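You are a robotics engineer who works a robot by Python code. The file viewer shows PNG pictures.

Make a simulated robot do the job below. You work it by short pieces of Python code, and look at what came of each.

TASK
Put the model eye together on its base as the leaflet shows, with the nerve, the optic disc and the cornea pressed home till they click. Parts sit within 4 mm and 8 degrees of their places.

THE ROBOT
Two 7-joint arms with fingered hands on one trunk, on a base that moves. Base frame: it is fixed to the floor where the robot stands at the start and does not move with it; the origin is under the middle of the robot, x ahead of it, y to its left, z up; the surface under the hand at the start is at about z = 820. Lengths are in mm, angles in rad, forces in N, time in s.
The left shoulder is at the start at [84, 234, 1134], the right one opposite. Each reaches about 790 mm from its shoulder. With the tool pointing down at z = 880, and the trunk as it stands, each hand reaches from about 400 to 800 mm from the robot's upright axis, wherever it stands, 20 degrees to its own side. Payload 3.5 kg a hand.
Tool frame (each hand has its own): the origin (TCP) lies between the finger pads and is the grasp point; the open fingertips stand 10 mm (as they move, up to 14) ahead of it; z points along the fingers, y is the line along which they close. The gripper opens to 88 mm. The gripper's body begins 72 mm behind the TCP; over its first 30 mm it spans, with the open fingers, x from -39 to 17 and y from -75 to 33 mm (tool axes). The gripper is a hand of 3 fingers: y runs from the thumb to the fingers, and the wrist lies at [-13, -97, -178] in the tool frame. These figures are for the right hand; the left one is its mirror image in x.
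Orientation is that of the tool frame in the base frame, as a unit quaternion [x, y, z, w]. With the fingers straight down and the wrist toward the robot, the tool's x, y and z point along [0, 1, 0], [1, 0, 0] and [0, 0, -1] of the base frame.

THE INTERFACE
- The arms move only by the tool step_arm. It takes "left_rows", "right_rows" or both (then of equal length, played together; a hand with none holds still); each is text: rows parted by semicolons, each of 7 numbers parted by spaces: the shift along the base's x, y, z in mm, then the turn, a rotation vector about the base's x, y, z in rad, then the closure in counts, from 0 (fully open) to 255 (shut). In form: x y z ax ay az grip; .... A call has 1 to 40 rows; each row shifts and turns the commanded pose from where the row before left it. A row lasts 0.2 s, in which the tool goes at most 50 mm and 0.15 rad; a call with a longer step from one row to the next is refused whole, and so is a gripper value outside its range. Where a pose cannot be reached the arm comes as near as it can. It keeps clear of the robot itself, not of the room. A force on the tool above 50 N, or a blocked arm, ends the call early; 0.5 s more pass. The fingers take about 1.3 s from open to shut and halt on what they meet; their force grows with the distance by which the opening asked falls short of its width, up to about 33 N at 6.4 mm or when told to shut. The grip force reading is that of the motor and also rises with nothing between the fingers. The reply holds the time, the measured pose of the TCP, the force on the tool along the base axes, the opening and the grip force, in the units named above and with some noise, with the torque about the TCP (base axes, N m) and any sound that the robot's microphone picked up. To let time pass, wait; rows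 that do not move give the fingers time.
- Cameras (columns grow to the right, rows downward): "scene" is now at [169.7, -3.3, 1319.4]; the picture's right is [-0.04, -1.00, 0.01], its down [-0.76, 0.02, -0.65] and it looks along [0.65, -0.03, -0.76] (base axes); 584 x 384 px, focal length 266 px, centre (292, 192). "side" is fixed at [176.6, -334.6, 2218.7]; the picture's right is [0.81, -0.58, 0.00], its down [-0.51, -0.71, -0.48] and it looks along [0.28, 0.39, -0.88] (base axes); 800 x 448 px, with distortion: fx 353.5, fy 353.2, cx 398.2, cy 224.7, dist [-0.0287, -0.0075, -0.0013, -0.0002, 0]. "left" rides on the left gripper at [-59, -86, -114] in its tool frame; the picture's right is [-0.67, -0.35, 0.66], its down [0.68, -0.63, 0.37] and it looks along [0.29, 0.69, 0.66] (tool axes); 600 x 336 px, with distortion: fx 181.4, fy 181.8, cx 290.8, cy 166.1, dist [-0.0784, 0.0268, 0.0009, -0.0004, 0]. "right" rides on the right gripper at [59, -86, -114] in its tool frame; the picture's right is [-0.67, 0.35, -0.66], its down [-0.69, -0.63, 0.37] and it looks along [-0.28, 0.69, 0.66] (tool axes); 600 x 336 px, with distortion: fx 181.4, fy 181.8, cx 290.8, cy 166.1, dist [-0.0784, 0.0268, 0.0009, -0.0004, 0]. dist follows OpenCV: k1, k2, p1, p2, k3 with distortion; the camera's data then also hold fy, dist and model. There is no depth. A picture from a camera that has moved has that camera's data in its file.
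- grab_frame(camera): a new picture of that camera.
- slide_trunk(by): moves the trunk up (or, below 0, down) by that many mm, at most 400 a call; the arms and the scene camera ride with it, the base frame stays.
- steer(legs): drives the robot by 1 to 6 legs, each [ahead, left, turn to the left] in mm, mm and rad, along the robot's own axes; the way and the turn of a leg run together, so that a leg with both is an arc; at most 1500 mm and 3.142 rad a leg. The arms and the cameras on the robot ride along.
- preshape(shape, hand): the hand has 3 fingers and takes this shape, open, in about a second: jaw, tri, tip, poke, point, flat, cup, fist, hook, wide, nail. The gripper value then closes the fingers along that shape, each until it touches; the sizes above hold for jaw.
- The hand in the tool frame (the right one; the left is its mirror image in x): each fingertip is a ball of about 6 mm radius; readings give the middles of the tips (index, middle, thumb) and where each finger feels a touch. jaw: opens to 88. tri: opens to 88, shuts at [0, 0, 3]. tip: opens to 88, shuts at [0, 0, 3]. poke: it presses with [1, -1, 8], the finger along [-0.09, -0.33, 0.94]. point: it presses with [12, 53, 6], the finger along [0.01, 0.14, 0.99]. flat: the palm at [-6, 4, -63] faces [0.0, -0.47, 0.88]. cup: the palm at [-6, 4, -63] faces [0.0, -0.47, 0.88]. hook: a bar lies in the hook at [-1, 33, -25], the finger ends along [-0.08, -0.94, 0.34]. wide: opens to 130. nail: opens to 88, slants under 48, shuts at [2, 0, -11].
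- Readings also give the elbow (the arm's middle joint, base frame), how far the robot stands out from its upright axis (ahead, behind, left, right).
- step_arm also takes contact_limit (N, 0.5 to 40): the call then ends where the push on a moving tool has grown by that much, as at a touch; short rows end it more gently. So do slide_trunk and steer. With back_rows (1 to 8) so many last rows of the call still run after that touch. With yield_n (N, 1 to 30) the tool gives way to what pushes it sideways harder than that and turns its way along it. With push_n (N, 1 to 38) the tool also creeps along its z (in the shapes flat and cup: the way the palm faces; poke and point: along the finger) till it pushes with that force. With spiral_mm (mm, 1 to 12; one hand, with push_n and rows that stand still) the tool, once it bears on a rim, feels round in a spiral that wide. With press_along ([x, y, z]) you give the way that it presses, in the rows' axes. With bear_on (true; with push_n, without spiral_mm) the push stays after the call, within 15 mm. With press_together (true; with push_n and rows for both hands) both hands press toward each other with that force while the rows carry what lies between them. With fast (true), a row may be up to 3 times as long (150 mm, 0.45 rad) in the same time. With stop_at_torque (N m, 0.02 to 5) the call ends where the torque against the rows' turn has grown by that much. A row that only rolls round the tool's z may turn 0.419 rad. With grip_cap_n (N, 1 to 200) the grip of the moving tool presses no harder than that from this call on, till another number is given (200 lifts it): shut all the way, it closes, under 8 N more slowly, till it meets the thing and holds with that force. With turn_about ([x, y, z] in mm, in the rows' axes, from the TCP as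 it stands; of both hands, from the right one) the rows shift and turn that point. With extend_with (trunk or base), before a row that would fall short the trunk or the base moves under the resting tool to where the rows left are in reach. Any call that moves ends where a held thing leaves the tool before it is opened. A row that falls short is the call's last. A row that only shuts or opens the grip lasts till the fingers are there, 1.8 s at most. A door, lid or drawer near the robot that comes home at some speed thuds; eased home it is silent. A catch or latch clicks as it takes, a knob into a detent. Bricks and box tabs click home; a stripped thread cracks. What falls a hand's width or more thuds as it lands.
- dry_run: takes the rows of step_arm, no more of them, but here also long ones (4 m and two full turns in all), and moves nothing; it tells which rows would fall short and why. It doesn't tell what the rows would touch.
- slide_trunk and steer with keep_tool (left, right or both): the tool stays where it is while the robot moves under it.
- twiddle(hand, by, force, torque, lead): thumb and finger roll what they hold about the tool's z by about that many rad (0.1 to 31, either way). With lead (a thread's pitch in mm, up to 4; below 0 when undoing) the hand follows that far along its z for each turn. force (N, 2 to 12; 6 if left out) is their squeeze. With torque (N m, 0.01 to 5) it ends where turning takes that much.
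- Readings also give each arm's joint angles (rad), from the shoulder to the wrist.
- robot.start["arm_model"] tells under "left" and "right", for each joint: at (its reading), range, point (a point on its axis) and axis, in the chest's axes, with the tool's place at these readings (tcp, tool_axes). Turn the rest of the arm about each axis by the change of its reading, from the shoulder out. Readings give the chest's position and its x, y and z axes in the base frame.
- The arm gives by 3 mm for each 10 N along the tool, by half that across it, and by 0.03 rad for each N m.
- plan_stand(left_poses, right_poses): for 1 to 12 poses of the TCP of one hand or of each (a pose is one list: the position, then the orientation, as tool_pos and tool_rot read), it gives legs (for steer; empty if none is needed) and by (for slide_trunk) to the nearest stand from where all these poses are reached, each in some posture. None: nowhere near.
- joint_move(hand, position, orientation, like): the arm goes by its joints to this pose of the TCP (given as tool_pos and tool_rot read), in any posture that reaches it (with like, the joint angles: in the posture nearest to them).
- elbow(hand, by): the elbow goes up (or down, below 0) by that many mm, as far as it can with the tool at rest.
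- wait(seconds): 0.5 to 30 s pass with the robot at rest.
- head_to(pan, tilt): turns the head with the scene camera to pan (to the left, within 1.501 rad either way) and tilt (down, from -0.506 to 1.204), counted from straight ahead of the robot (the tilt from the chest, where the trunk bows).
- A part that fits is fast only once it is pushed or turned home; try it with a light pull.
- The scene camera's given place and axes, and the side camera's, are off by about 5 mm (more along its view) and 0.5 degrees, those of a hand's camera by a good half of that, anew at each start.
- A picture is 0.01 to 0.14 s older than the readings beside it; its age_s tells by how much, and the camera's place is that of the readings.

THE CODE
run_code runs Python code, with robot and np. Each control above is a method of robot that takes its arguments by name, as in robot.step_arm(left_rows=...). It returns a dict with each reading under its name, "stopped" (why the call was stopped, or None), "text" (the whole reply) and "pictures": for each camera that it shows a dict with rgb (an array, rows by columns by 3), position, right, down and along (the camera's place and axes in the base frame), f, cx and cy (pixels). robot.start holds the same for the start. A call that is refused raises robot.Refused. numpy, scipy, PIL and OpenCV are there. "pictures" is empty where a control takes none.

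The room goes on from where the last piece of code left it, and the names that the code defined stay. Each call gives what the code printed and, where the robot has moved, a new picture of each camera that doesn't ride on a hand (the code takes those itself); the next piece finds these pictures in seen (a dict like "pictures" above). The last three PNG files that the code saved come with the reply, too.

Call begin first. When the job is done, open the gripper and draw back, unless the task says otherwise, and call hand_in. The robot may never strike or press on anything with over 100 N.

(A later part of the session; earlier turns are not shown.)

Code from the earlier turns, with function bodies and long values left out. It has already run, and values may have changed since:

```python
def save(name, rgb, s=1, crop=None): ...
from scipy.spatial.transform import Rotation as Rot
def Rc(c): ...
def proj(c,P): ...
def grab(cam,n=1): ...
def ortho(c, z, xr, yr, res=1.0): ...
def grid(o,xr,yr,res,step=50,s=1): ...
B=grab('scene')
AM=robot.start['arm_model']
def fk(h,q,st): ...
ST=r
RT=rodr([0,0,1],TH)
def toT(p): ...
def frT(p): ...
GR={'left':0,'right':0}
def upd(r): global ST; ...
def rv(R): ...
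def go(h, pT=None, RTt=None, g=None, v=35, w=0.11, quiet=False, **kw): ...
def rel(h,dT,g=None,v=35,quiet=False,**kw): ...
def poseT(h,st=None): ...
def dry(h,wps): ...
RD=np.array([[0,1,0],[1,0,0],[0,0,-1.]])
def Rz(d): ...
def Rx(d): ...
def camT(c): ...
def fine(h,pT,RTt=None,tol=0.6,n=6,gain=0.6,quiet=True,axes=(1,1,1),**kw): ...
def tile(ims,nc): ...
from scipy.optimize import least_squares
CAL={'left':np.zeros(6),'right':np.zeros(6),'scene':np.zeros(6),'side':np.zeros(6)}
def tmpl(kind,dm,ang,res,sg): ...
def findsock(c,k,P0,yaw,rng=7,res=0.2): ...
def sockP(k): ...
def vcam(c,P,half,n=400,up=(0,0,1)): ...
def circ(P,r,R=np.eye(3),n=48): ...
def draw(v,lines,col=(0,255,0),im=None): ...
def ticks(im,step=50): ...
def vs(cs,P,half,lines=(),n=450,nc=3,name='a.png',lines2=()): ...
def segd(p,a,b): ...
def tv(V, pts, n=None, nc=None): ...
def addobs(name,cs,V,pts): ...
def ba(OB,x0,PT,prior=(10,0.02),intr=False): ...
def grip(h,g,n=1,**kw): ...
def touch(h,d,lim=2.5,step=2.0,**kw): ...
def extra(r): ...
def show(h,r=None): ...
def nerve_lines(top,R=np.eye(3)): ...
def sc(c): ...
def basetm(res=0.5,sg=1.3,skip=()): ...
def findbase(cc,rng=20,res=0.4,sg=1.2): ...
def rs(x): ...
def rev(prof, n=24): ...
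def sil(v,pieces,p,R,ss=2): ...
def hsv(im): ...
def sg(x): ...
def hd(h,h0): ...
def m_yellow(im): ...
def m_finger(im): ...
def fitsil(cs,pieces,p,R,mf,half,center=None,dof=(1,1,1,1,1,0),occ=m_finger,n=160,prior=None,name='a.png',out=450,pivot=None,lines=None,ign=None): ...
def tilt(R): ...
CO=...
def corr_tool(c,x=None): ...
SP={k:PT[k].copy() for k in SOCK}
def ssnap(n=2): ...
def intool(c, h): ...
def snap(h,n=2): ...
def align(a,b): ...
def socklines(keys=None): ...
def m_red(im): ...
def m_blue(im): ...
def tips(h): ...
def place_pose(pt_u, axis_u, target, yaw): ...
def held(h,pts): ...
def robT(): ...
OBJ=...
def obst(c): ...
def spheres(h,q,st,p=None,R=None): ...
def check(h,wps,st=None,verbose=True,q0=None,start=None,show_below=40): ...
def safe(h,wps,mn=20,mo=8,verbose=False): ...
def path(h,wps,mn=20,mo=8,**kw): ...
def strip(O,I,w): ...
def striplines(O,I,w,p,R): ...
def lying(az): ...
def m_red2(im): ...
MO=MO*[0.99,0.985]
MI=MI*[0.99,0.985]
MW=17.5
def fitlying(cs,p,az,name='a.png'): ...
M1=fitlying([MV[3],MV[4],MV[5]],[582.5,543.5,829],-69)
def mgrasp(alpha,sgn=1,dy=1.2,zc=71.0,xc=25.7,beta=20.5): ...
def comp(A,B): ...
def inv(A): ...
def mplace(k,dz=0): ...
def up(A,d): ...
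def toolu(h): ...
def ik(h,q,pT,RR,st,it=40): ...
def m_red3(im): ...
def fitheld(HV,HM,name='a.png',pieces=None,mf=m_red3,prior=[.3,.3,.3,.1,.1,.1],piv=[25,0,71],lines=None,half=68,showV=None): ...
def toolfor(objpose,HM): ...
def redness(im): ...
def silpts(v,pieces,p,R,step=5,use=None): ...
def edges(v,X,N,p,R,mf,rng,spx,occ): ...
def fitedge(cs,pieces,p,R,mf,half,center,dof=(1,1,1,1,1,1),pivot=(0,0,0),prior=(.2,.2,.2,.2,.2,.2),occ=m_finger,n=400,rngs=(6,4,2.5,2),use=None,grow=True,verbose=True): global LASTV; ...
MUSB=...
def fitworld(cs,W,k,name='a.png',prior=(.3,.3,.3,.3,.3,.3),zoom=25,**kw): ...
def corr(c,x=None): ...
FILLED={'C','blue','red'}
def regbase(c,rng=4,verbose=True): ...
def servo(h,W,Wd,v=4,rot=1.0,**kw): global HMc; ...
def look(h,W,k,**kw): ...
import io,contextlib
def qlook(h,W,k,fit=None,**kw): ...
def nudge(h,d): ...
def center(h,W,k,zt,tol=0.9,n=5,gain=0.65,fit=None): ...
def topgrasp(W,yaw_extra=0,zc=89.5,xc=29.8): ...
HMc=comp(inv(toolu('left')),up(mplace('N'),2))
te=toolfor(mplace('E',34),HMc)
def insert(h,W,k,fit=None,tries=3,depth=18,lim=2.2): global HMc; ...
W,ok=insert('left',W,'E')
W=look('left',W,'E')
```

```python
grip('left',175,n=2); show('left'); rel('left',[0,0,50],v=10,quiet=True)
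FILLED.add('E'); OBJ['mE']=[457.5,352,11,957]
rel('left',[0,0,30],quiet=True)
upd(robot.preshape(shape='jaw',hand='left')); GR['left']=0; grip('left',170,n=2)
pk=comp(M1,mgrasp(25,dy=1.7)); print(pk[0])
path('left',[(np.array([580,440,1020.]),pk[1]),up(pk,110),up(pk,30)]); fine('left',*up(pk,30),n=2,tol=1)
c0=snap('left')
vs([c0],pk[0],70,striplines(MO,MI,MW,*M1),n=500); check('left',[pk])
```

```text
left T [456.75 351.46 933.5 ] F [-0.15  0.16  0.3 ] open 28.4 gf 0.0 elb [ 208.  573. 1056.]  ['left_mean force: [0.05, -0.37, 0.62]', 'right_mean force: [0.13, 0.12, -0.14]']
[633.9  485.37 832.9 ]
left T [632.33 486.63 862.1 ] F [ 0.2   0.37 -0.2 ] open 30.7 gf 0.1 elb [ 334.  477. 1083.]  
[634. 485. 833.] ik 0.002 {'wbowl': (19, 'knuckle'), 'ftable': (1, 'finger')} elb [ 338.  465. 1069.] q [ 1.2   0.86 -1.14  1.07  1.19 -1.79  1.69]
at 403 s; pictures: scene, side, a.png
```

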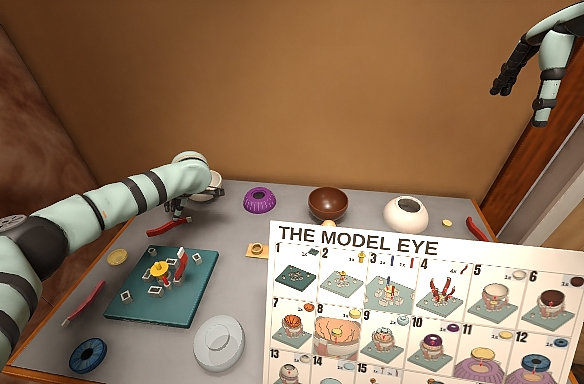

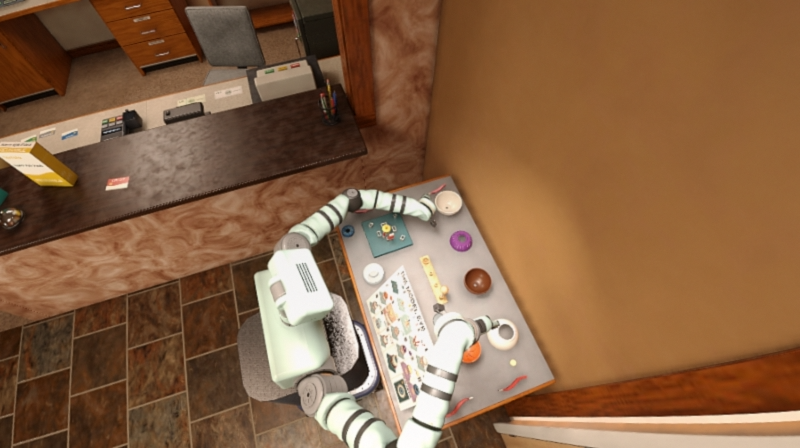

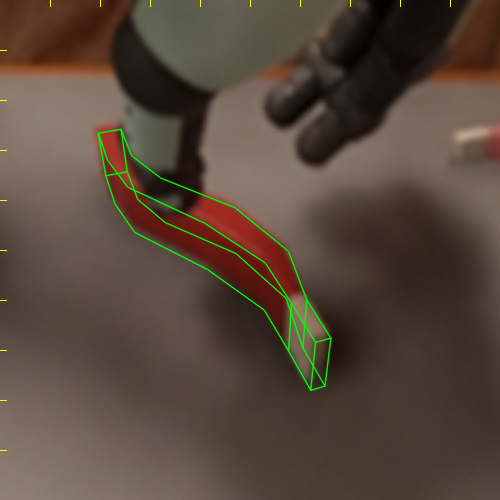

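```python
go('left',*pk,v=5,contact_limit=3)
if ST['stopped']: rel('left',[0,0,0.7],quiet=True)
grip('left',255,grip_cap_n=10); show('left'); print(ST['left_fingertips'])
HMc=comp(inv(toolu('left')),M1)
rel('left',[0,0,15],v=4)
assert ST['left_fingertips'][0][1]-ST['left_fingertips'][2][1]>14
tp=toolfor(mplace('N',33),HMc)
path('left',[up(pk,150),(np.array([530,400,1050.]),tp[1]),up(tp,50),tp],w=0.08,v=22); fine('left',*tp,n=1,tol=1.5)
W=look('left',comp(toolu('left'),HMc),'N',rngs=(9,6,4,2.5,2))
```

```text
left T [633.45 486.02 833.6 ] F [0.06 0.85 0.  ] open 30.7 gf 0.0 elb [ 336.  467. 1068.]  ['left_touch: [[-8.2, 20.4, 9.3], -, -]']
left T [633.48 485.93 833.8 ] F [-0.29  0.64  1.9 ] open 5.2 gf 6.9 elb [ 338.  465. 1070.]  ['left_mean force: [0.34, 0.02, 1.1]', 'left_touch: [[-6.1, 3.6, 4.7], [9.1, 2.9, 4.3], [0.0, -6.8, 2.6]]', 'right_mean force: [-0.13, 0.22, -0.02]']
[[-5.0, 7.7, 3.2], [8.5, 5.9, 3.5], [-0.1, -12.4, 2.9]]
left T [634.62 485.95 847.5 ] F [-0.1  -1.07 -0.4 ] open 4.6 gf 7.4 elb [ 335.  469. 1074.]  ['left_touch: [[-4.2, 4.2, 3.3], [9.6, 3.0, 2.6], [1.0, -6.9, 3.0]]']
left T [515.68 425.72 946.2 ] F [ 0.3  -0.33  0.5 ] open 5.3 gf 6.9 elb [ 153.  588. 1042.]  ['left_touch: [[-5.4, 2.5, 2.9], [8.3, 3.2, 3.7], [0.1, -7.3, 2.5]]']
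left base seen at [0.6 1. ] [('W', (0.6, 1.0))]
scene base seen at [ 0.6 -0.3] [('S', (0.6, -0.4)), ('gl', (0.6, 0.4)), ('oNE', (1.2, -0.2)), ('oSW', (0.4, -0.4))]
edge fit: n [48, 99] median px 0.18 grow [-0.79 -0.34]
foot vs socket top (out,side,up) [-8.66 -1.18 15.15] turn [-1.69  3.95  0.46] | vs predicted [-8.91 -0.4   1.91]
at 418 s; pictures: scene, side, a.png
```

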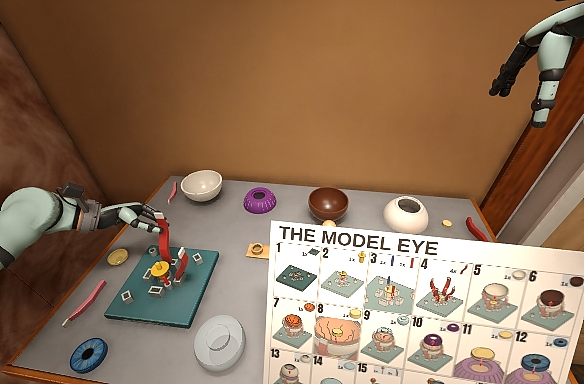

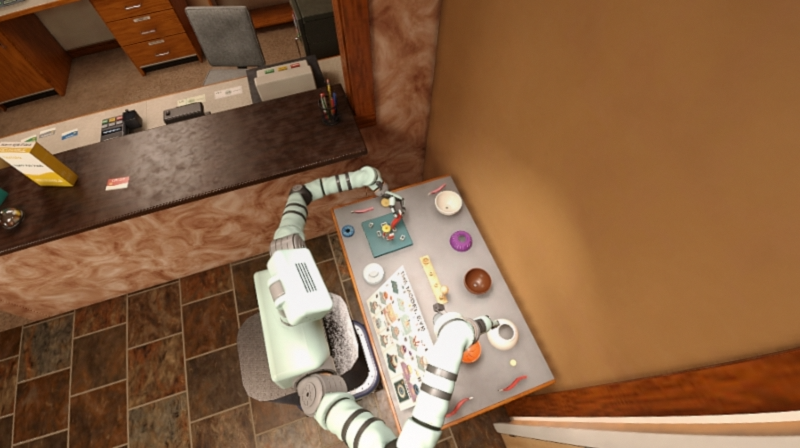

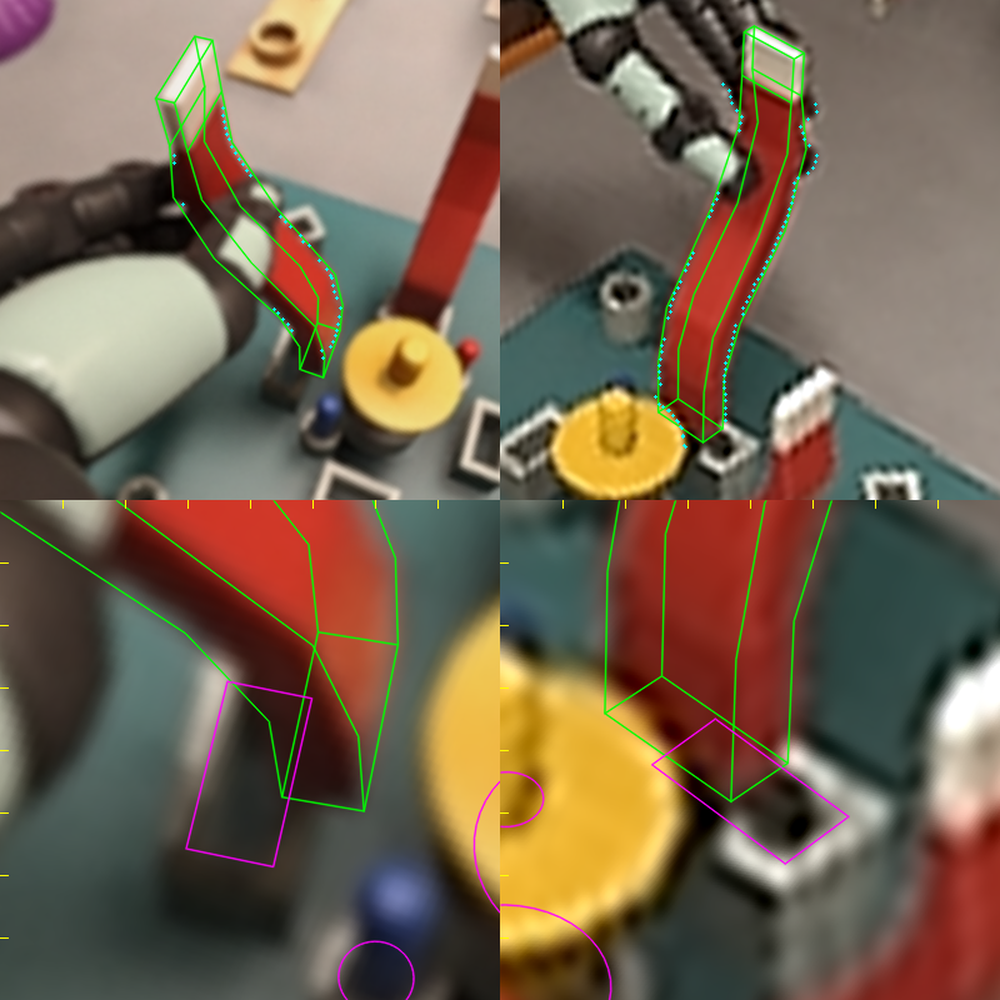

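```python
W=servo('left',W,mplace('N',26))
W=qlook('left',W,'N'); print(np.degrees(rv(mplace('N')[1].T@W[1])))
if np.linalg.norm(rv(mplace('N')[1].T@W[1]))>0.03:
    W=servo('left',W,mplace('N',25)); W=qlook('left',W,'N')
W,ok=insert('left',W,'N'); print(ok)
if ok:
    grip('left',175,n=2); p,R=poseT('left'); go('left',p-R[:,2]*22+[0,0,25],R,v=8)
    W=look('left',mplace('N',2),'N')
```

```text
left T [520.38 421.79 937.1 ] F [ 0.28 -0.23  0.1 ] open 6.0 gf 6.7 elb [ 151.  583. 1031.]  ['left_touch: [[-4.8, 2.8, 3.5], [10.0, 1.5, 2.5], [-0.4, -6.4, 3.1]]']
  foot [-1.3   2.27  5.82] tool [520.38 421.79 937.1 ] F [ 0.28 -0.23  0.1 ]
[2.06 0.49 0.45]
left T [520.74 422.   938.  ] F [-0.48 -0.14 -0.2 ] open 6.0 gf 6.9 elb [ 152.  581. 1024.]  ['left_touch: [[-5.5, 2.9, 2.9], [9.2, 1.3, 3.1], [0.4, -6.8, 2.6]]']
  foot [1.2  0.42 6.32] tool [520.74 422.   938.  ] F [-0.48 -0.14 -0.2 ]
  foot [1.5  1.18 0.7 ] tool [518.49 423.63 932.9 ] F [-0.18  0.26 -1.3 ]
  foot [-0.36  0.86  0.48] tool [519.24 422.49 933.4 ] F [ 0.85 -0.06 -0.1 ]
  foot [0.88 0.42 2.  ] tool [519.9  421.65 934.8 ] F [-0.68  0.53 -0.3 ]
  foot [-0.05 -0.18  2.12] tool [517.88 420.01 935.4 ] F [ 0.04  0.22 -0.3 ]
left T [518.21 420.31 926.3 ] F [-0.51 -0.05  0.1 ] open 6.1 gf 6.8 elb [ 150.  576. 1020.]  ['left_touch: [[-4.2, 2.7, 2.6], [9.1, 2.9, 2.4], [1.6, -6.7, 2.9]]']
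left T [518.37 421.19 914.4 ] F [0.38 0.84 0.8 ] open 4.3 gf 10.0 elb [ 151.  575. 1014.] STOP stopped in row 9 (left hand): the force on the tool changed by as much as was asked; the commanded pose now lies on the row's line, as far along as th ['left_touch: [[-6.4, 3.1, 2.5], [9.1, 3.4, 3.0], [-0.1, -7.3, 2.9]]']
depth -18.8265043816441
True
left T [520.44 440.36 946.8 ] F [0.01 0.32 0.2 ] open 27.8 gf 0.1 elb [ 152.  585. 1034.]  
left base seen at [-0.2  1.2] [('W', (0.2, 1.4)), ('oNE', (-0.6, 1.0))]
scene base seen at [ 0.5 -0.2] [('S', (0.6, -0.2)), ('gl', (0.4, 0.6)), ('oNE', (1.2, -0.2)), ('oSW', (0.4, -0.2))]
edge fit: n [39, 78] median px 0.11 grow [-0.9  -0.54]
foot vs socket top (out,side,up) [  0.21   0.55 -17.1 ] turn [-0.17  1.47 -0.85] | vs predicted [0.21 0.55 0.6 ]
at 431 s; pictures: scene, side, a.png
```

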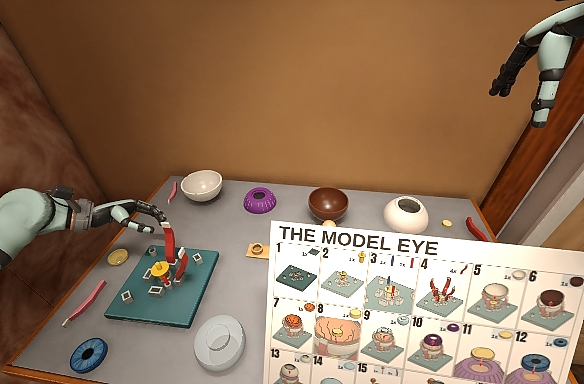

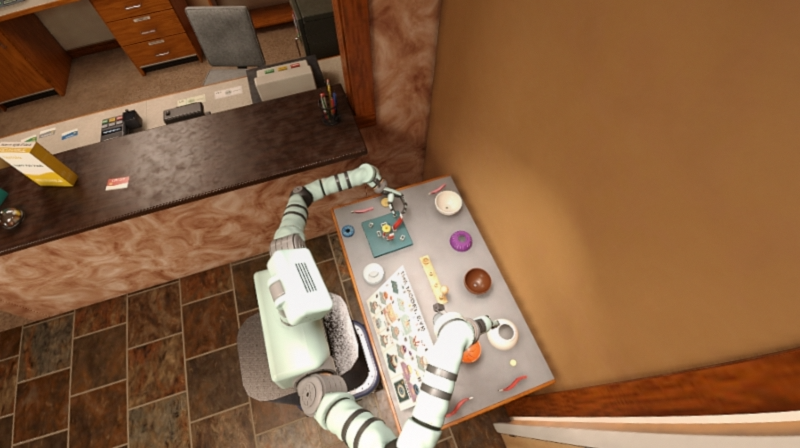

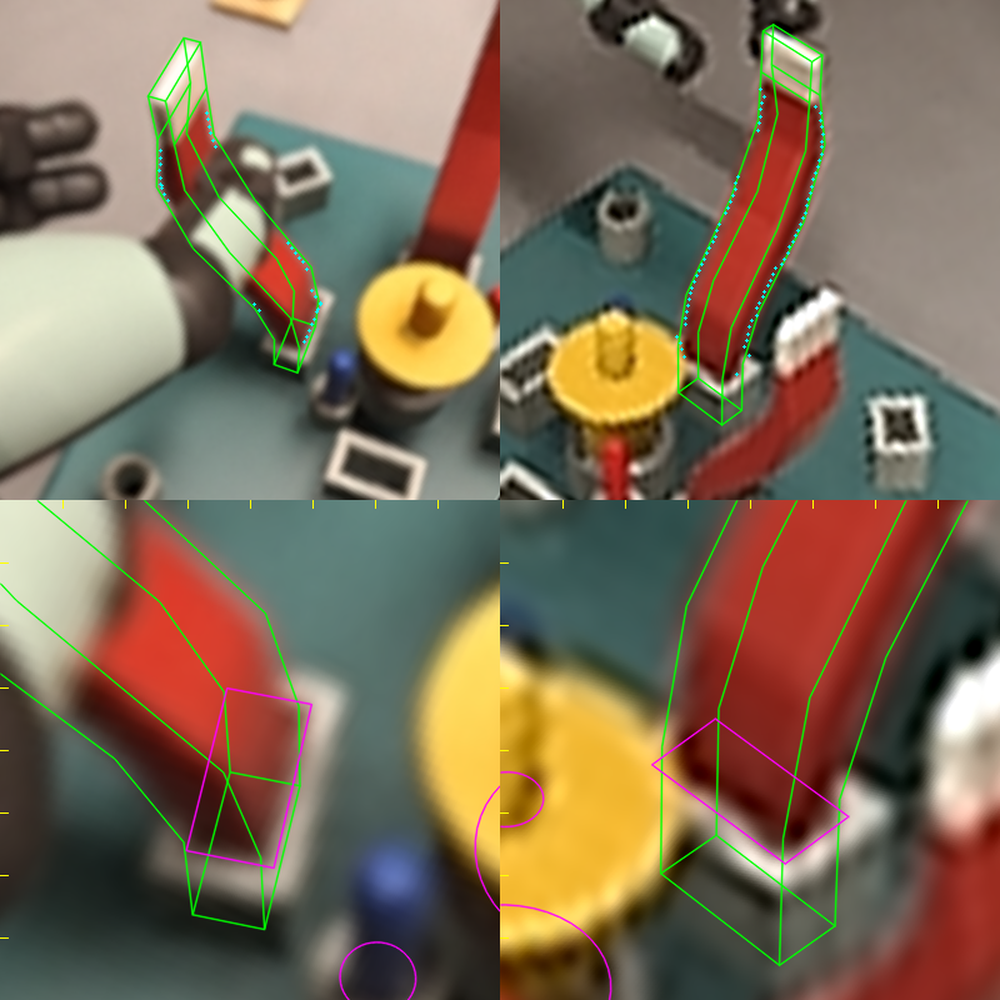

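```python
FILLED.add('N'); OBJ['mN']=[521,419.5,11,957]
rel('left',[0,0,45],v=15,quiet=True)
path('left',[(np.array([500,400,1080.]),Rx(-30)@RD),(np.array([430,360,1200.]),Rz(-15)@RD)])
FV=[]
for pan,tilt in [(-1.0,0.85),(-1.5,0.8),(-0.7,0.5)]:
    upd(robot.head_to(pan=pan,tilt=tilt)); FV.append(ssnap(1))
save('a.png',tile([c_['rgb'] for c_ in FV],2),1.25)
xr,yr=(-500,1300),(-1700,-100)
save('b.png',tile([grid(ortho(corr(c_),0,xr,yr,3),xr,yr,3,200) for c_ in (FV[0],FV[1],camT(B)|{'hand':'scene'})],3))
```

```text
left T [ 429.85  358.55 1198.7 ] F [ 0.43 -0.39  0.  ] open 27.9 gf 0.1 elb [ 177.  585. 1231.]
at 441 s; pictures: scene, side, a.png, b.png
```

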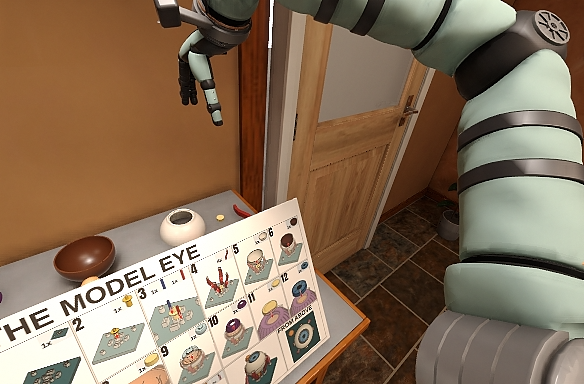

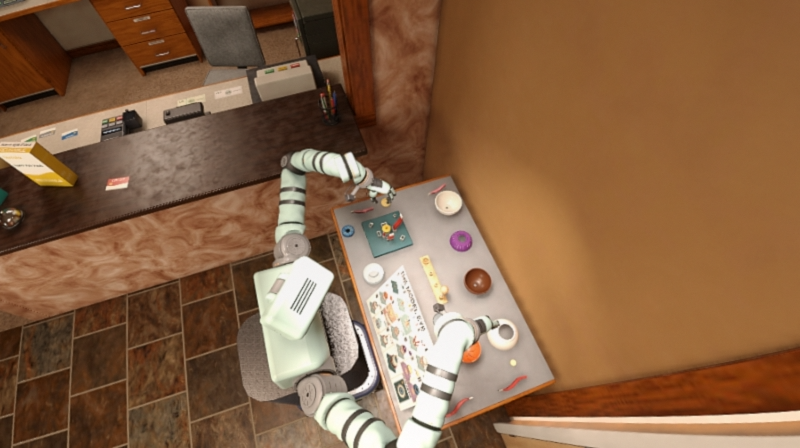

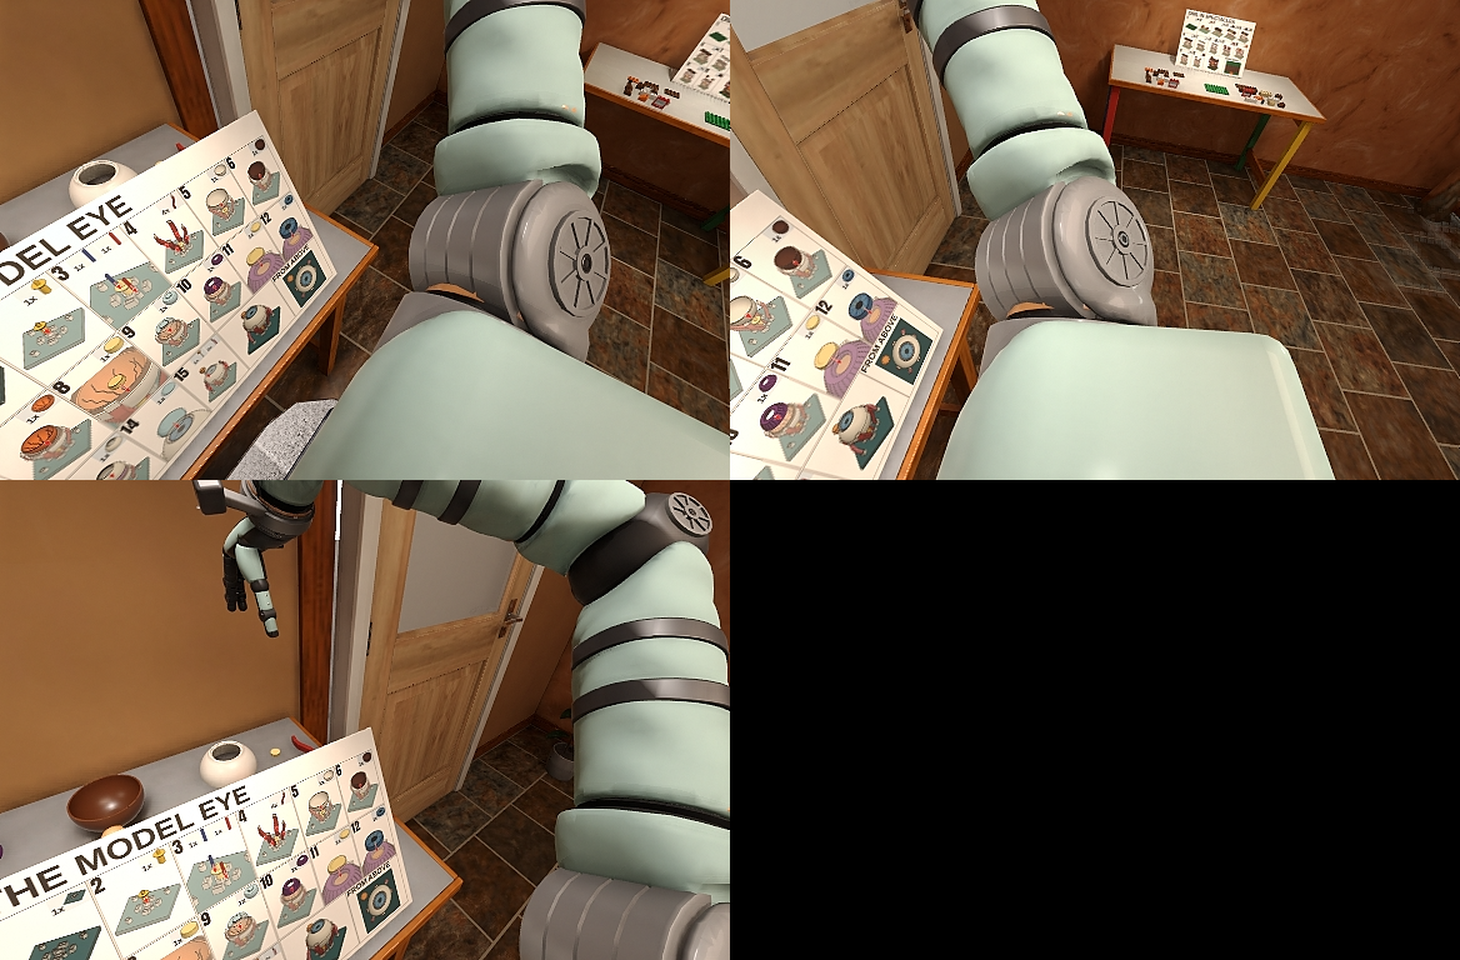

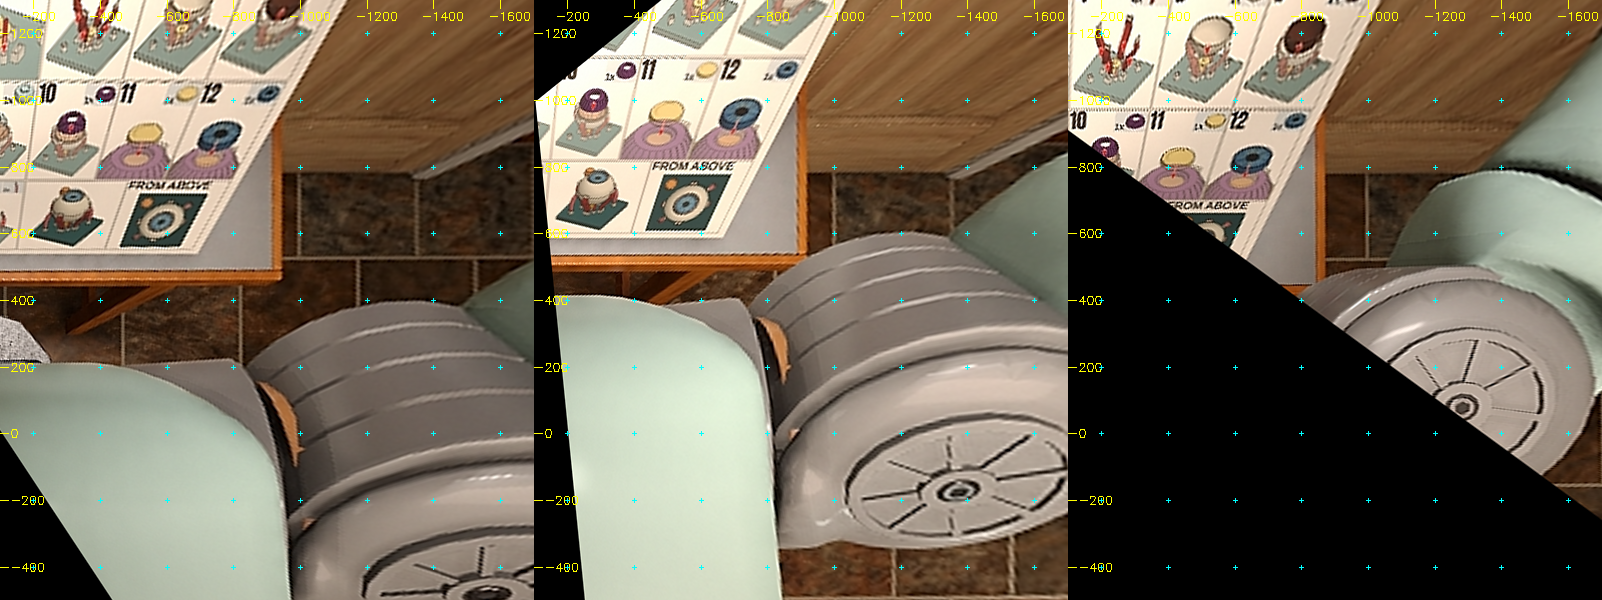

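```python
_ob2=obst
def obst(c):
    D=_ob2(c); D['door']=np.hypot(max(0,770-c[0]),max(0,c[1]+400)); return D
def drive(U,V,hd=None,**kw):
    u,v,a=robT(); d=Rz(-a)@[U-u,V-v,0]; legs=[[round(d[0],1),round(d[1],1),0]]
    if hd is not None and abs(hd-a)>0.5: legs.append([0,0,np.radians(hd-a)])
    r=upd(robot.steer(legs=legs,**kw)); print('robot',robT(),r['stopped'] or '',extra(r) or '')
drive(15,-150); show('left'); show('right')
upd(robot.head_to(pan=-0.3,tilt=0.6))
wps=[([560,-330,1150],Rz(30)@RD),([560,-330,1000],Rz(60)@RD)]
check('right',wps); print(dry('right',wps)['text'])
```

```text
robot [  12.85 -151.33    0.19]  
left T [ 424.61  138.   1200.4 ] F [1.33 0.08 0.2 ] open 27.9 gf 0.1 elb [ 170.  367. 1232.]  
right T [ 529.15 -362.76 1230.1 ] F [-0.1  -0.03  0.8 ] open 87.8 gf 0.0 elb [ 236. -577. 1344.]  
[ 560. -330. 1150.] ik 0.149 {} elb [ 257. -582. 1314.] q [ 2.19  1.34 -1.72  1.83 -1.7   1.08 -2.91]
[ 560. -330. 1000.] ik 0.744 {} elb [ 261. -578. 1315.] q [ 2.19  1.31 -1.72  2.07 -1.88  1.06 -2.91]
right hand would fall short: row 1, 2 (row 1: joint 7 at its end (1 is at the shoulder); short by 15.0 mm and 0.087 rad; another posture of the arm reaches the last pose; with extend_with the robot looks for a place from which the rows are in reach)
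right fingertips at the last pose, as now bent (base frame): [[475.0, -438.0, 997.0], [486.0, -448.0, 996.0], [407.0, -510.0, 998.0]]
at 444 s; pictures: scene, side
```

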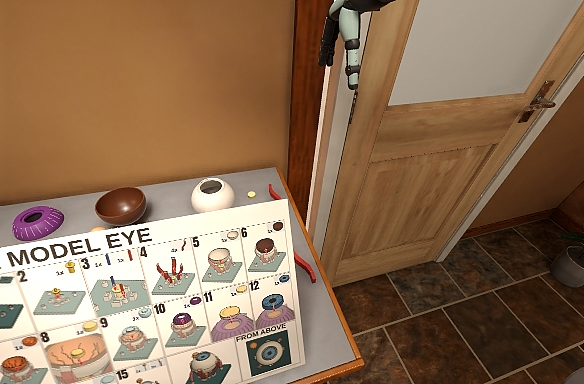

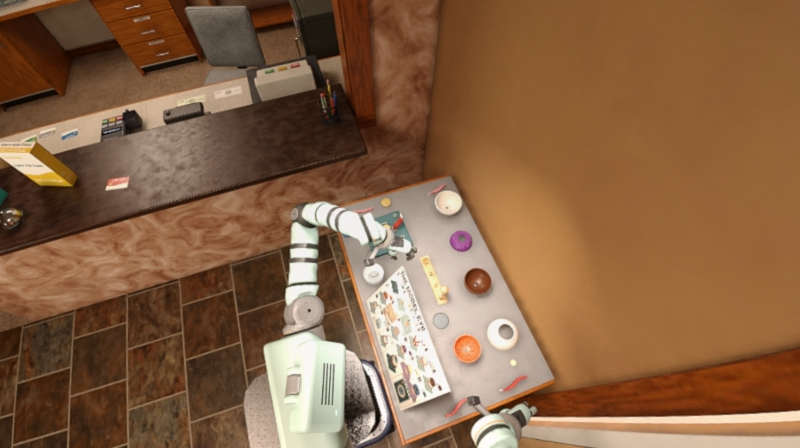

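```python
def wristsols(h,q,pT,RR,st=None,n=14,seed=0):
    st=st or ST; rng=np.random.default_rng(seed); S=[]
    for i in range(n):
        q0=np.array(q,float); q0[4:]=rng.uniform(-2.7,2.7,3)
        # first the wrist alone, then everything
        R1=RT@RR
        for k in range(40):
            p,R,pts,axs=fk(h,q0,st); e=rv(R1@R.T); J=axs[4:].T
            q0[4:]+=J.T@np.linalg.solve(J@J.T+1e-2*np.eye(3),np.clip(e,-.5,.5))
        q0[4:]=(q0[4:]+np.pi)%(2*np.pi)-np.pi
        q1,e=ik(h,np.clip(q0,*(np.array(AM[h]['range'])+[.05,-.05]).T),pT,RR,st)
        if e<3e-3 and not any(np.abs(q1-s).max()<0.4 for s in S): S.append(q1)
    return S
q=ST['right_joint angles']
q,e=ik('right',q,[540,-330,1000],RD,ST); q,e=ik('right',q,[540,-330,900],RD,ST)
for yaw in (-40,0,30,60,90,120):
    for s_ in wristsols('right',q,[540,-330,900],Rz(yaw)@RD): print(yaw,s_,toT(fk('right',s_,ST)[2][3]).round())
```

```text
-40 [ 1.79  0.91 -1.83  1.88  1.56 -1.66  2.69] [ 357. -510. 1214.]
-40 [ 1.78  0.92 -1.81  1.88 -2.6   1.68 -1.47] [ 357. -511. 1212.]
0 [ 1.75  1.12 -1.85  2.    1.14 -1.1   1.92] [ 323. -563. 1218.]
0 [ 1.75  1.12 -1.85  2.   -2.6   1.1  -1.82] [ 323. -563. 1218.]
30 [ 1.76  1.2  -1.91  1.93  1.21 -0.6   1.09] [ 306. -581. 1224.]
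30 [ 1.76  1.2  -1.91  1.93 -2.23  0.6  -2.36] [ 306. -582. 1224.]
60 [ 1.67  1.2  -1.8   1.74  2.16 -0.55 -0.32] [ 306. -587. 1206.]
90 [ 1.59  1.1  -1.68  1.48 -0.99  1.01  1.6 ] [ 326. -568. 1183.]
90 [ 1.56  1.1  -1.64  1.48  2.66 -1.03 -0.98] [ 325. -570. 1178.]
120 [ 1.5   0.93 -1.47  1.2   2.81 -1.6  -1.21] [ 350. -533. 1147.]
120 [ 1.67  0.92 -1.81  1.19 -0.97  1.47  0.9 ] [ 357. -519. 1184.]
at 444 s; pictures: none, as the robot has not moved
```

```python
def jcheck(h,q1,n=25):
    q0=np.array(ST[h+'_joint angles']); best={}
    for t in np.linspace(0,1,n):
        for c,r_,nm in spheres(h,q0+(q1-q0)*t,ST):
            for k,d in obst(c).items():
                if k not in best or d-r_<best[k][0]: best[k]=(round(d-r_),nm)
    return {k:v for k,v in best.items() if v[0]<120}
def jmove(h,pT,RR,like):
    r=upd(robot.joint_move(hand=h,position=[float(x) for x in frT(pT)],orientation=[float(x) for x in Rot.from_matrix(RT@RR).as_quat()],like=[float(x) for x in like])); show(h); print(ST[h+'_joint angles'])
pT,RR=[510,-380,1220],Rz(20)@RD
q,e=ik('right',ST['right_joint angles'],pT,RD,ST)
S=[s_ for s_ in wristsols('right',q,pT,RR) if s_[5]<0]; print(S); 
cl=jcheck('right',S[0]); print(cl)
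if all(v[0]>50 for v in cl.values()): jmove('right',pT,RR,S[0])
```

```text
[array([ 2.35,  1.48, -1.68,  1.8 ,  2.28, -1.4 ,  0.87])]
{}
right T [ 510.4  -379.43 1221.7 ] F [ 0.47 -0.17  0.5 ] open 87.8 gf 0.1 elb [ 211. -606. 1324.]  
[2.354, 1.487, -1.67, 1.803, 2.29, -1.424, 0.878]
at 449 s; pictures: scene, side
```

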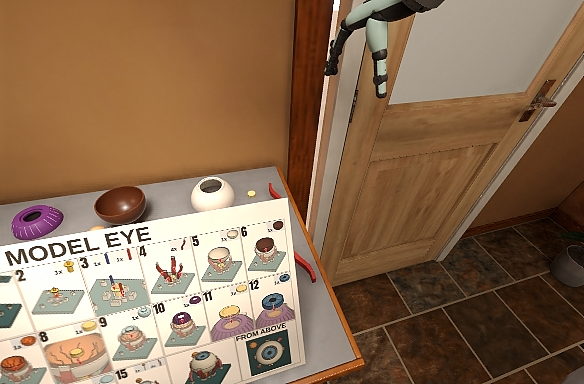

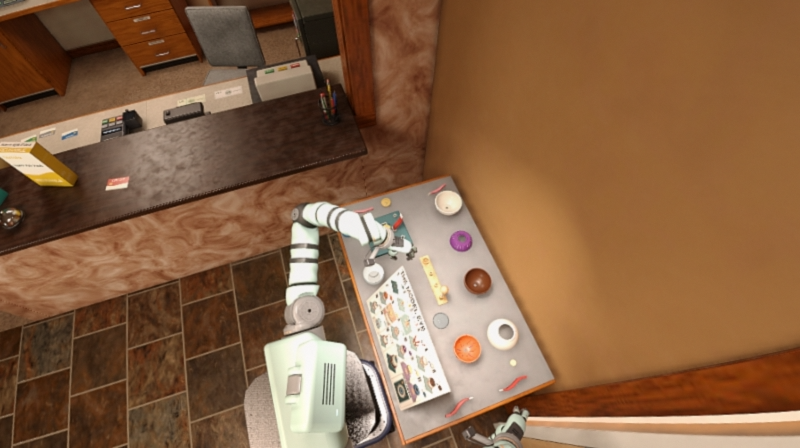

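```python
D2=camT(grab('side',4)); D2['hand']='side'
save('b.png',grid(ortho(D2,828,(380,860),(-390,140),0.7),(380,860),(-390,140),0.7))
grip('right',170,n=2)
RV=[]
vw=[([560,-370,1020],Rz(40)@RD),([520,-330,900],Rz(75)@RD),([540,-260,920],Rz(90)@RD),([670,-310,900],Rz(60)@RD),([720,-330,900],Rz(20)@RD),([640,-360,890],Rz(-15)@RD),([570,-350,890],Rz(20)@RD)]
print(safe('right',vw,verbose=True)); print(dry('right',vw)['text'])
```

```text
[ 560. -370. 1020.] ik 0.000 {} elb [ 262. -611. 1251.] q [ 1.85  1.39 -1.68  1.81  2.03 -0.83  0.28]
[ 520. -330.  900.] ik 0.000 {} elb [ 295. -602. 1174.] q [ 1.48  1.23 -1.53  1.74  2.29 -0.81 -0.56]
[ 540. -260.  920.] ik 0.000 {} elb [ 342. -546. 1164.] q [ 1.54  1.   -1.47  1.53  2.45 -1.05 -0.69]
[ 670. -310.  900.] ik 0.000 {} elb [ 366. -501. 1144.] q [ 1.54  0.81 -1.51  0.98  2.44 -0.96 -0.55]
[ 720. -330.  900.] ik 0.000 {} elb [ 377. -466. 1186.] q [ 1.75  0.73 -1.97  0.98  2.13 -0.58  0.33]
[ 640. -360.  890.] ik 0.001 {} elb [ 361. -435. 1278.] q [ 2.12  0.69 -2.52  1.54  1.41 -0.58  1.99]
[ 570. -350.  890.] ik 0.000 {} elb [ 330. -510. 1287.] q [ 2.12  0.97 -2.47  1.83  0.79 -0.32  1.77]
True
every row is in reach
right fingertips at the last pose, as now bent (base frame): [[467.0, -491.0, 885.0], [469.0, -505.0, 885.0], [426.0, -498.0, 886.0]]
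at 451 s; pictures: scene, side, b.png
```

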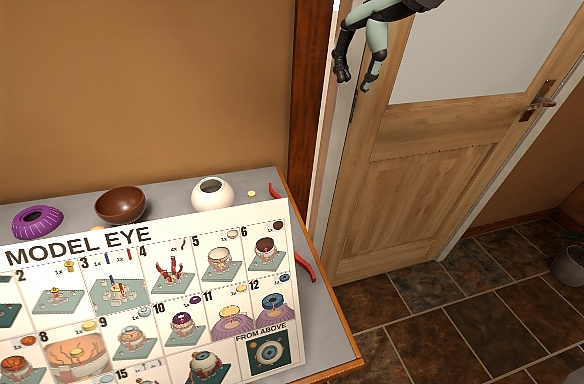

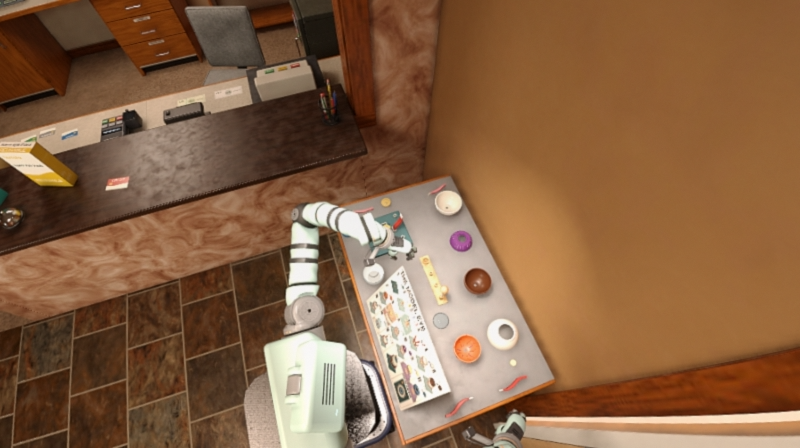

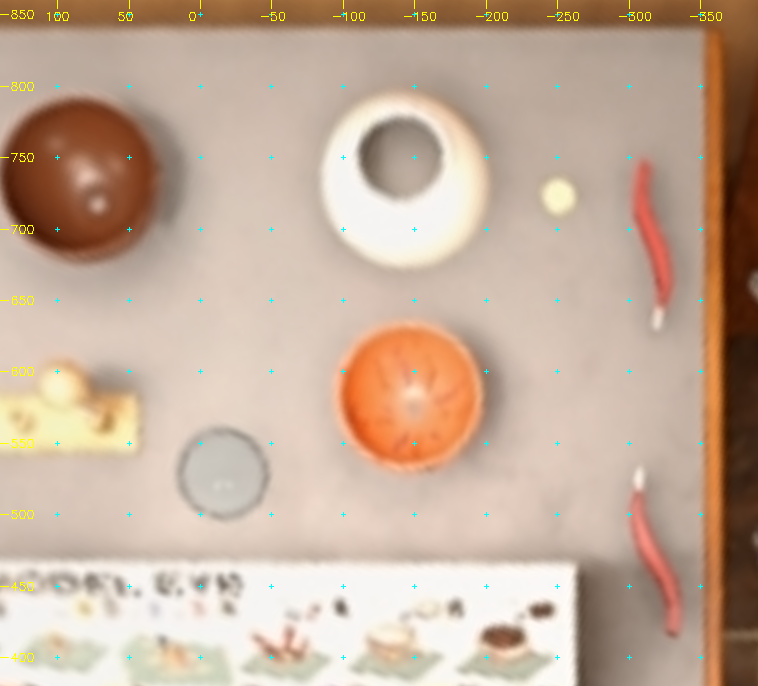

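```python
OBJ['retina']=[578,-148,52,870]; OBJ['dome']=[728,-142,60,877]
for p,R in vw[:5]+[([640,-380,900],Rz(15)@RD),vw[6]]:
    path('right',[(p,R)]); upd(robot.wait(seconds=0.5)); RV.append(snap('right'))
print(ST['right_joint angles'])
CO['right']=(np.mean([(c_['position']-c_['tool'][0])@c_['tool'][1] for c_ in RV],0),Rot.from_matrix([c_['tool'][1].T@Rc(c_) for c_ in RV]).mean().as_matrix())
xr,yr=(400,780),(-370,-210)
save('a.png',tile([grid(ortho(corr(c_),837,xr,yr,0.75),xr,yr,0.75,50) for c_ in RV],7))
save('b.png',tile([RV[i]['rgb'] for i in (1,2,3,4)],2),1.25)
```

```text
right T [ 560.45 -370.64 1016.5 ] F [0.21 0.69 0.1 ] open 30.4 gf 0.0 elb [ 263. -615. 1246.]  
right T [ 519.6  -331.38  900.2 ] F [ 0.12 -0.07  0.8 ] open 30.4 gf 0.1 elb [ 298. -608. 1167.]  
right T [ 538.91 -259.19  922.6 ] F [-0.1  -0.03  0.1 ] open 30.4 gf 0.1 elb [ 342. -550. 1156.]  
right T [ 670.38 -309.93  898.7 ] F [ 0.74 -0.41  0.3 ] open 30.4 gf 0.0 elb [ 369. -501. 1140.]  
right T [ 719.45 -329.68  899.6 ] F [-0.25  0.86 -0.4 ] open 30.4 gf 0.0 elb [ 377. -473. 1184.]  
right T [ 640.71 -380.17  900.6 ] F [-0.15 -0.56  0.4 ] open 30.4 gf 0.1 elb [ 338. -539. 1238.]  
right T [ 571.01 -351.27  890.9 ] F [-0.62  1.38 -0.4 ] open 30.4 gf 0.1 elb [ 321. -565. 1238.]  
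[1.885, 1.148, -2.08, 1.854, 1.127, -0.567, 1.344]
at 466 s; pictures: scene, side, a.png, b.png
```

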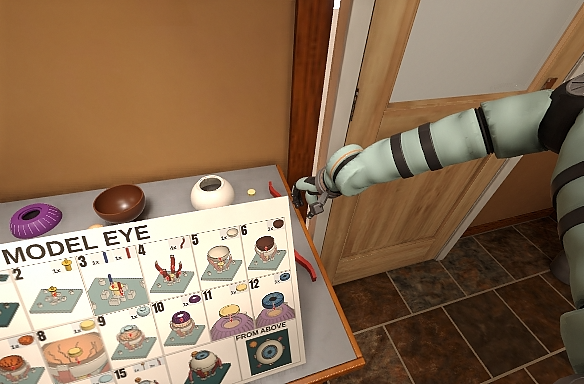

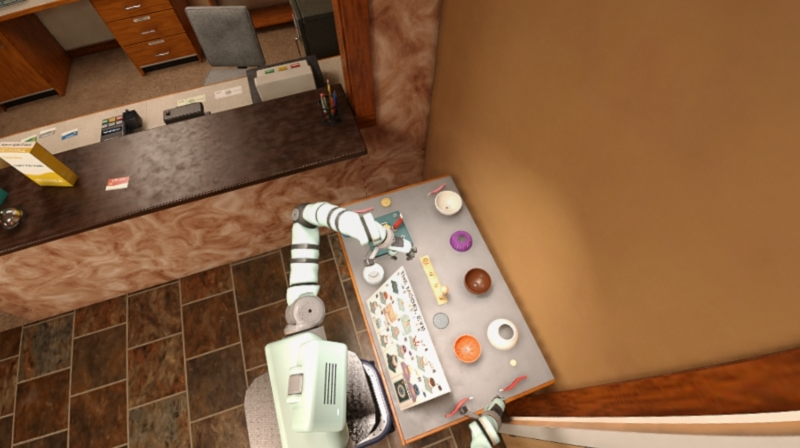

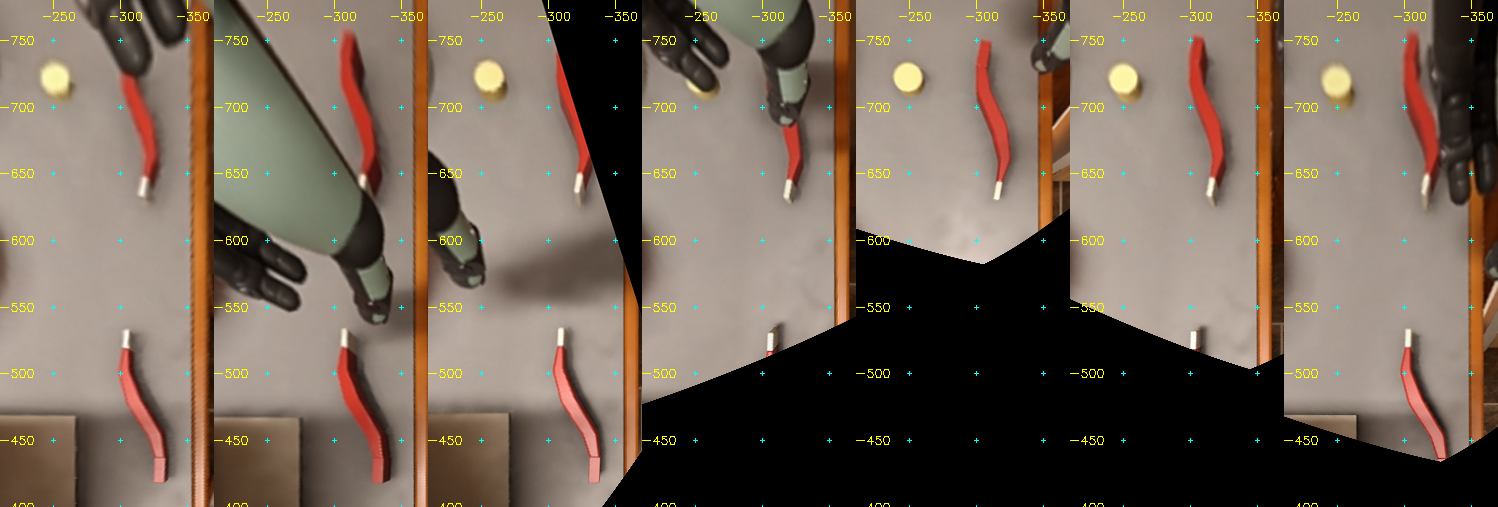

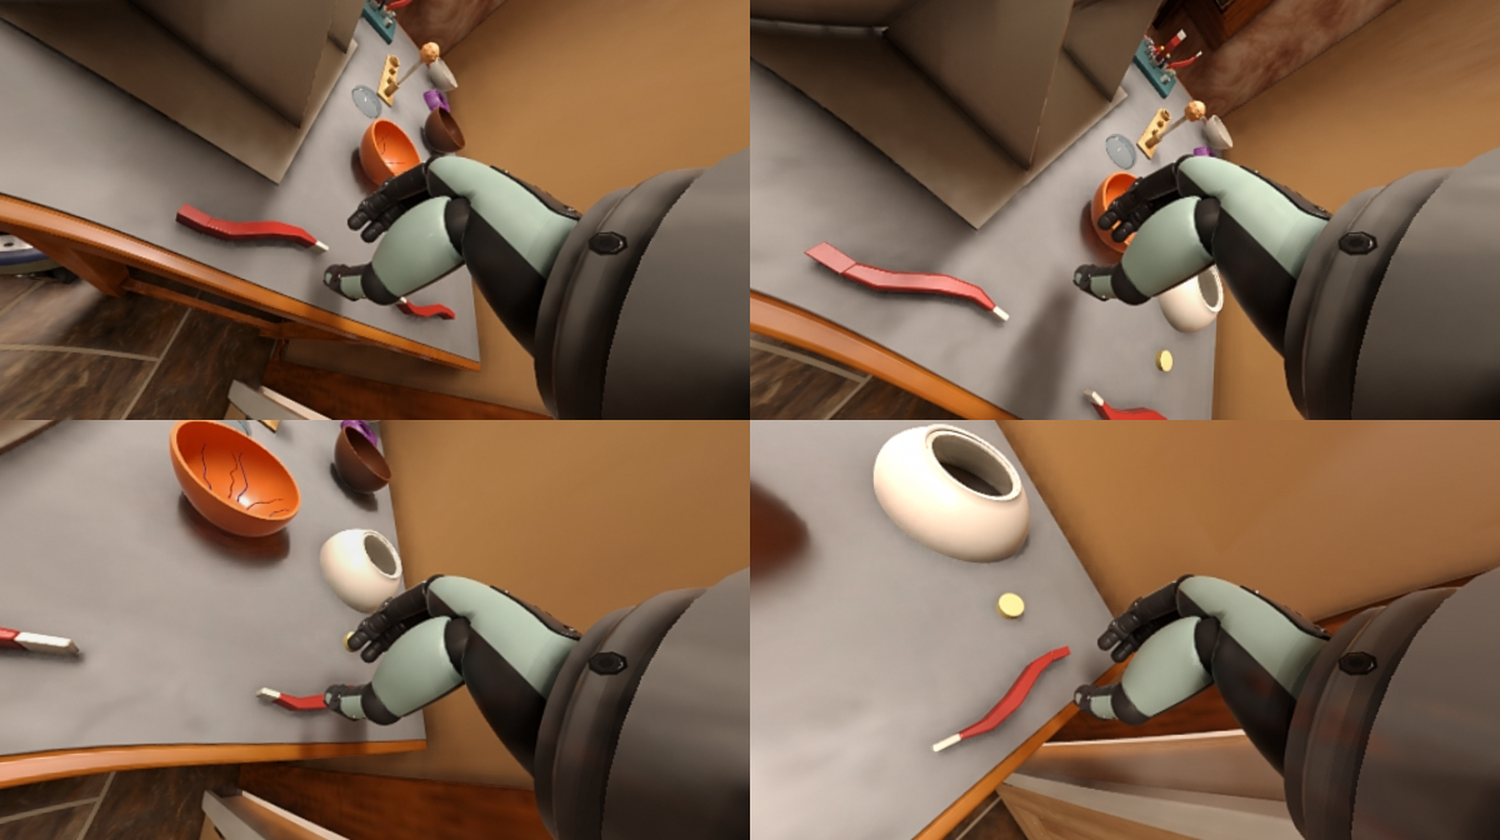

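```python
ML={'m4':([420,-331,828.75],-2.5),'m3':([748,-309,828.75],177)}
use={'m4':[0,1,2,6],'m3':[0,4,5,3]}
KP=np.array([[0,0,5],[13,0,48],[30,0,95.]])
ML={k:(np.array(p),lying(a)) for k,(p,a) in ML.items()}
for it in range(3):
    ROB=[]
    for k in ML:
        for i in use[k]:
            p,R=ML[k]
            with contextlib.redirect_stdout(io.StringIO()):
                W_=fitedge([RV[i]],MUSB,p,R,redness,68,p+R@[16,0,55],dof=(1,1,0,0,0,1),pivot=[15,0,55],use=range(6),prior=[.02]*6,rngs=(8,5,3,2) if it==0 else (4,2.5,2))
            for j,kp in enumerate(KP):
                if i==3 and j<2 or (i==6 and j==0): continue
                ROB.append((i,k,j,proj(corr(RV[i]),W_[0]+W_[1]@kp)))
    def mp(x,n): return np.r_[x[6+3*n:8+3*n],828.75],lying(x[8+3*n])
    def res(x):
        cs={i:corr(RV[i],x[:6]) for i in range(len(RV))}; Ws={k:mp(x,n) for n,k in enumerate(ML)}
        return np.r_[np.concatenate([proj(cs[i],Ws[k][0]+Ws[k][1]@KP[j])-uv for i,k,j,uv in ROB])/0.4,x[:3]/3,x[3:6]/0.007]
    x0=np.r_[CAL['right'],np.concatenate([np.r_[p[:2],np.degrees(np.arctan2(R[1,2],R[0,2]))] for p,R in ML.values()])]
    sol=least_squares(res,x0,loss='soft_l1',x_scale=[1,1,1,.01,.01,.01]+[1]*6); CAL['right']=sol.x[:6]; ML={k:mp(sol.x,n) for n,k in enumerate(ML)}
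    print(sol.x[:3],np.degrees(sol.x[3:6]),sol.x[6:],'rms px',0.4*np.sqrt((sol.fun[:-6]**2).mean()))
ims=[]
for k in ML:
    for i in use[k]:
        v=vcam(corr(RV[i]),ML[k][0]+ML[k][1]@[16,0,55],68,370); ims.append(draw(v,striplines(MO,MI,MW,*ML[k])))
save('a.png',tile(ims,4))
print(CO['right'][0]+CO['right'][1]@CAL['right'][:3],CO['left'][0]+CO['left'][1]@CAL['left'][:3])
```

```text
[5.   0.03 4.45] [-0.19 -0.35  0.02] [ 423.74 -330.59   -1.71  753.87 -309.96  169.17] rms px 0.4285833651756608
[4.9  0.22 5.11] [-0.18 -0.35 -0.04] [ 424.17 -330.96   -1.62  754.04 -310.18  169.14] rms px 0.40015229272521824
[4.93 0.03 4.87] [-0.16 -0.38  0.06] [ 423.76 -329.88   -2.17  753.97 -309.76  169.1 ] rms px 0.34881283069220376
[  52.54  -80.98 -113.8 ] [ -58.8   -85.57 -116.65]
at 466 s; pictures: a.png
```

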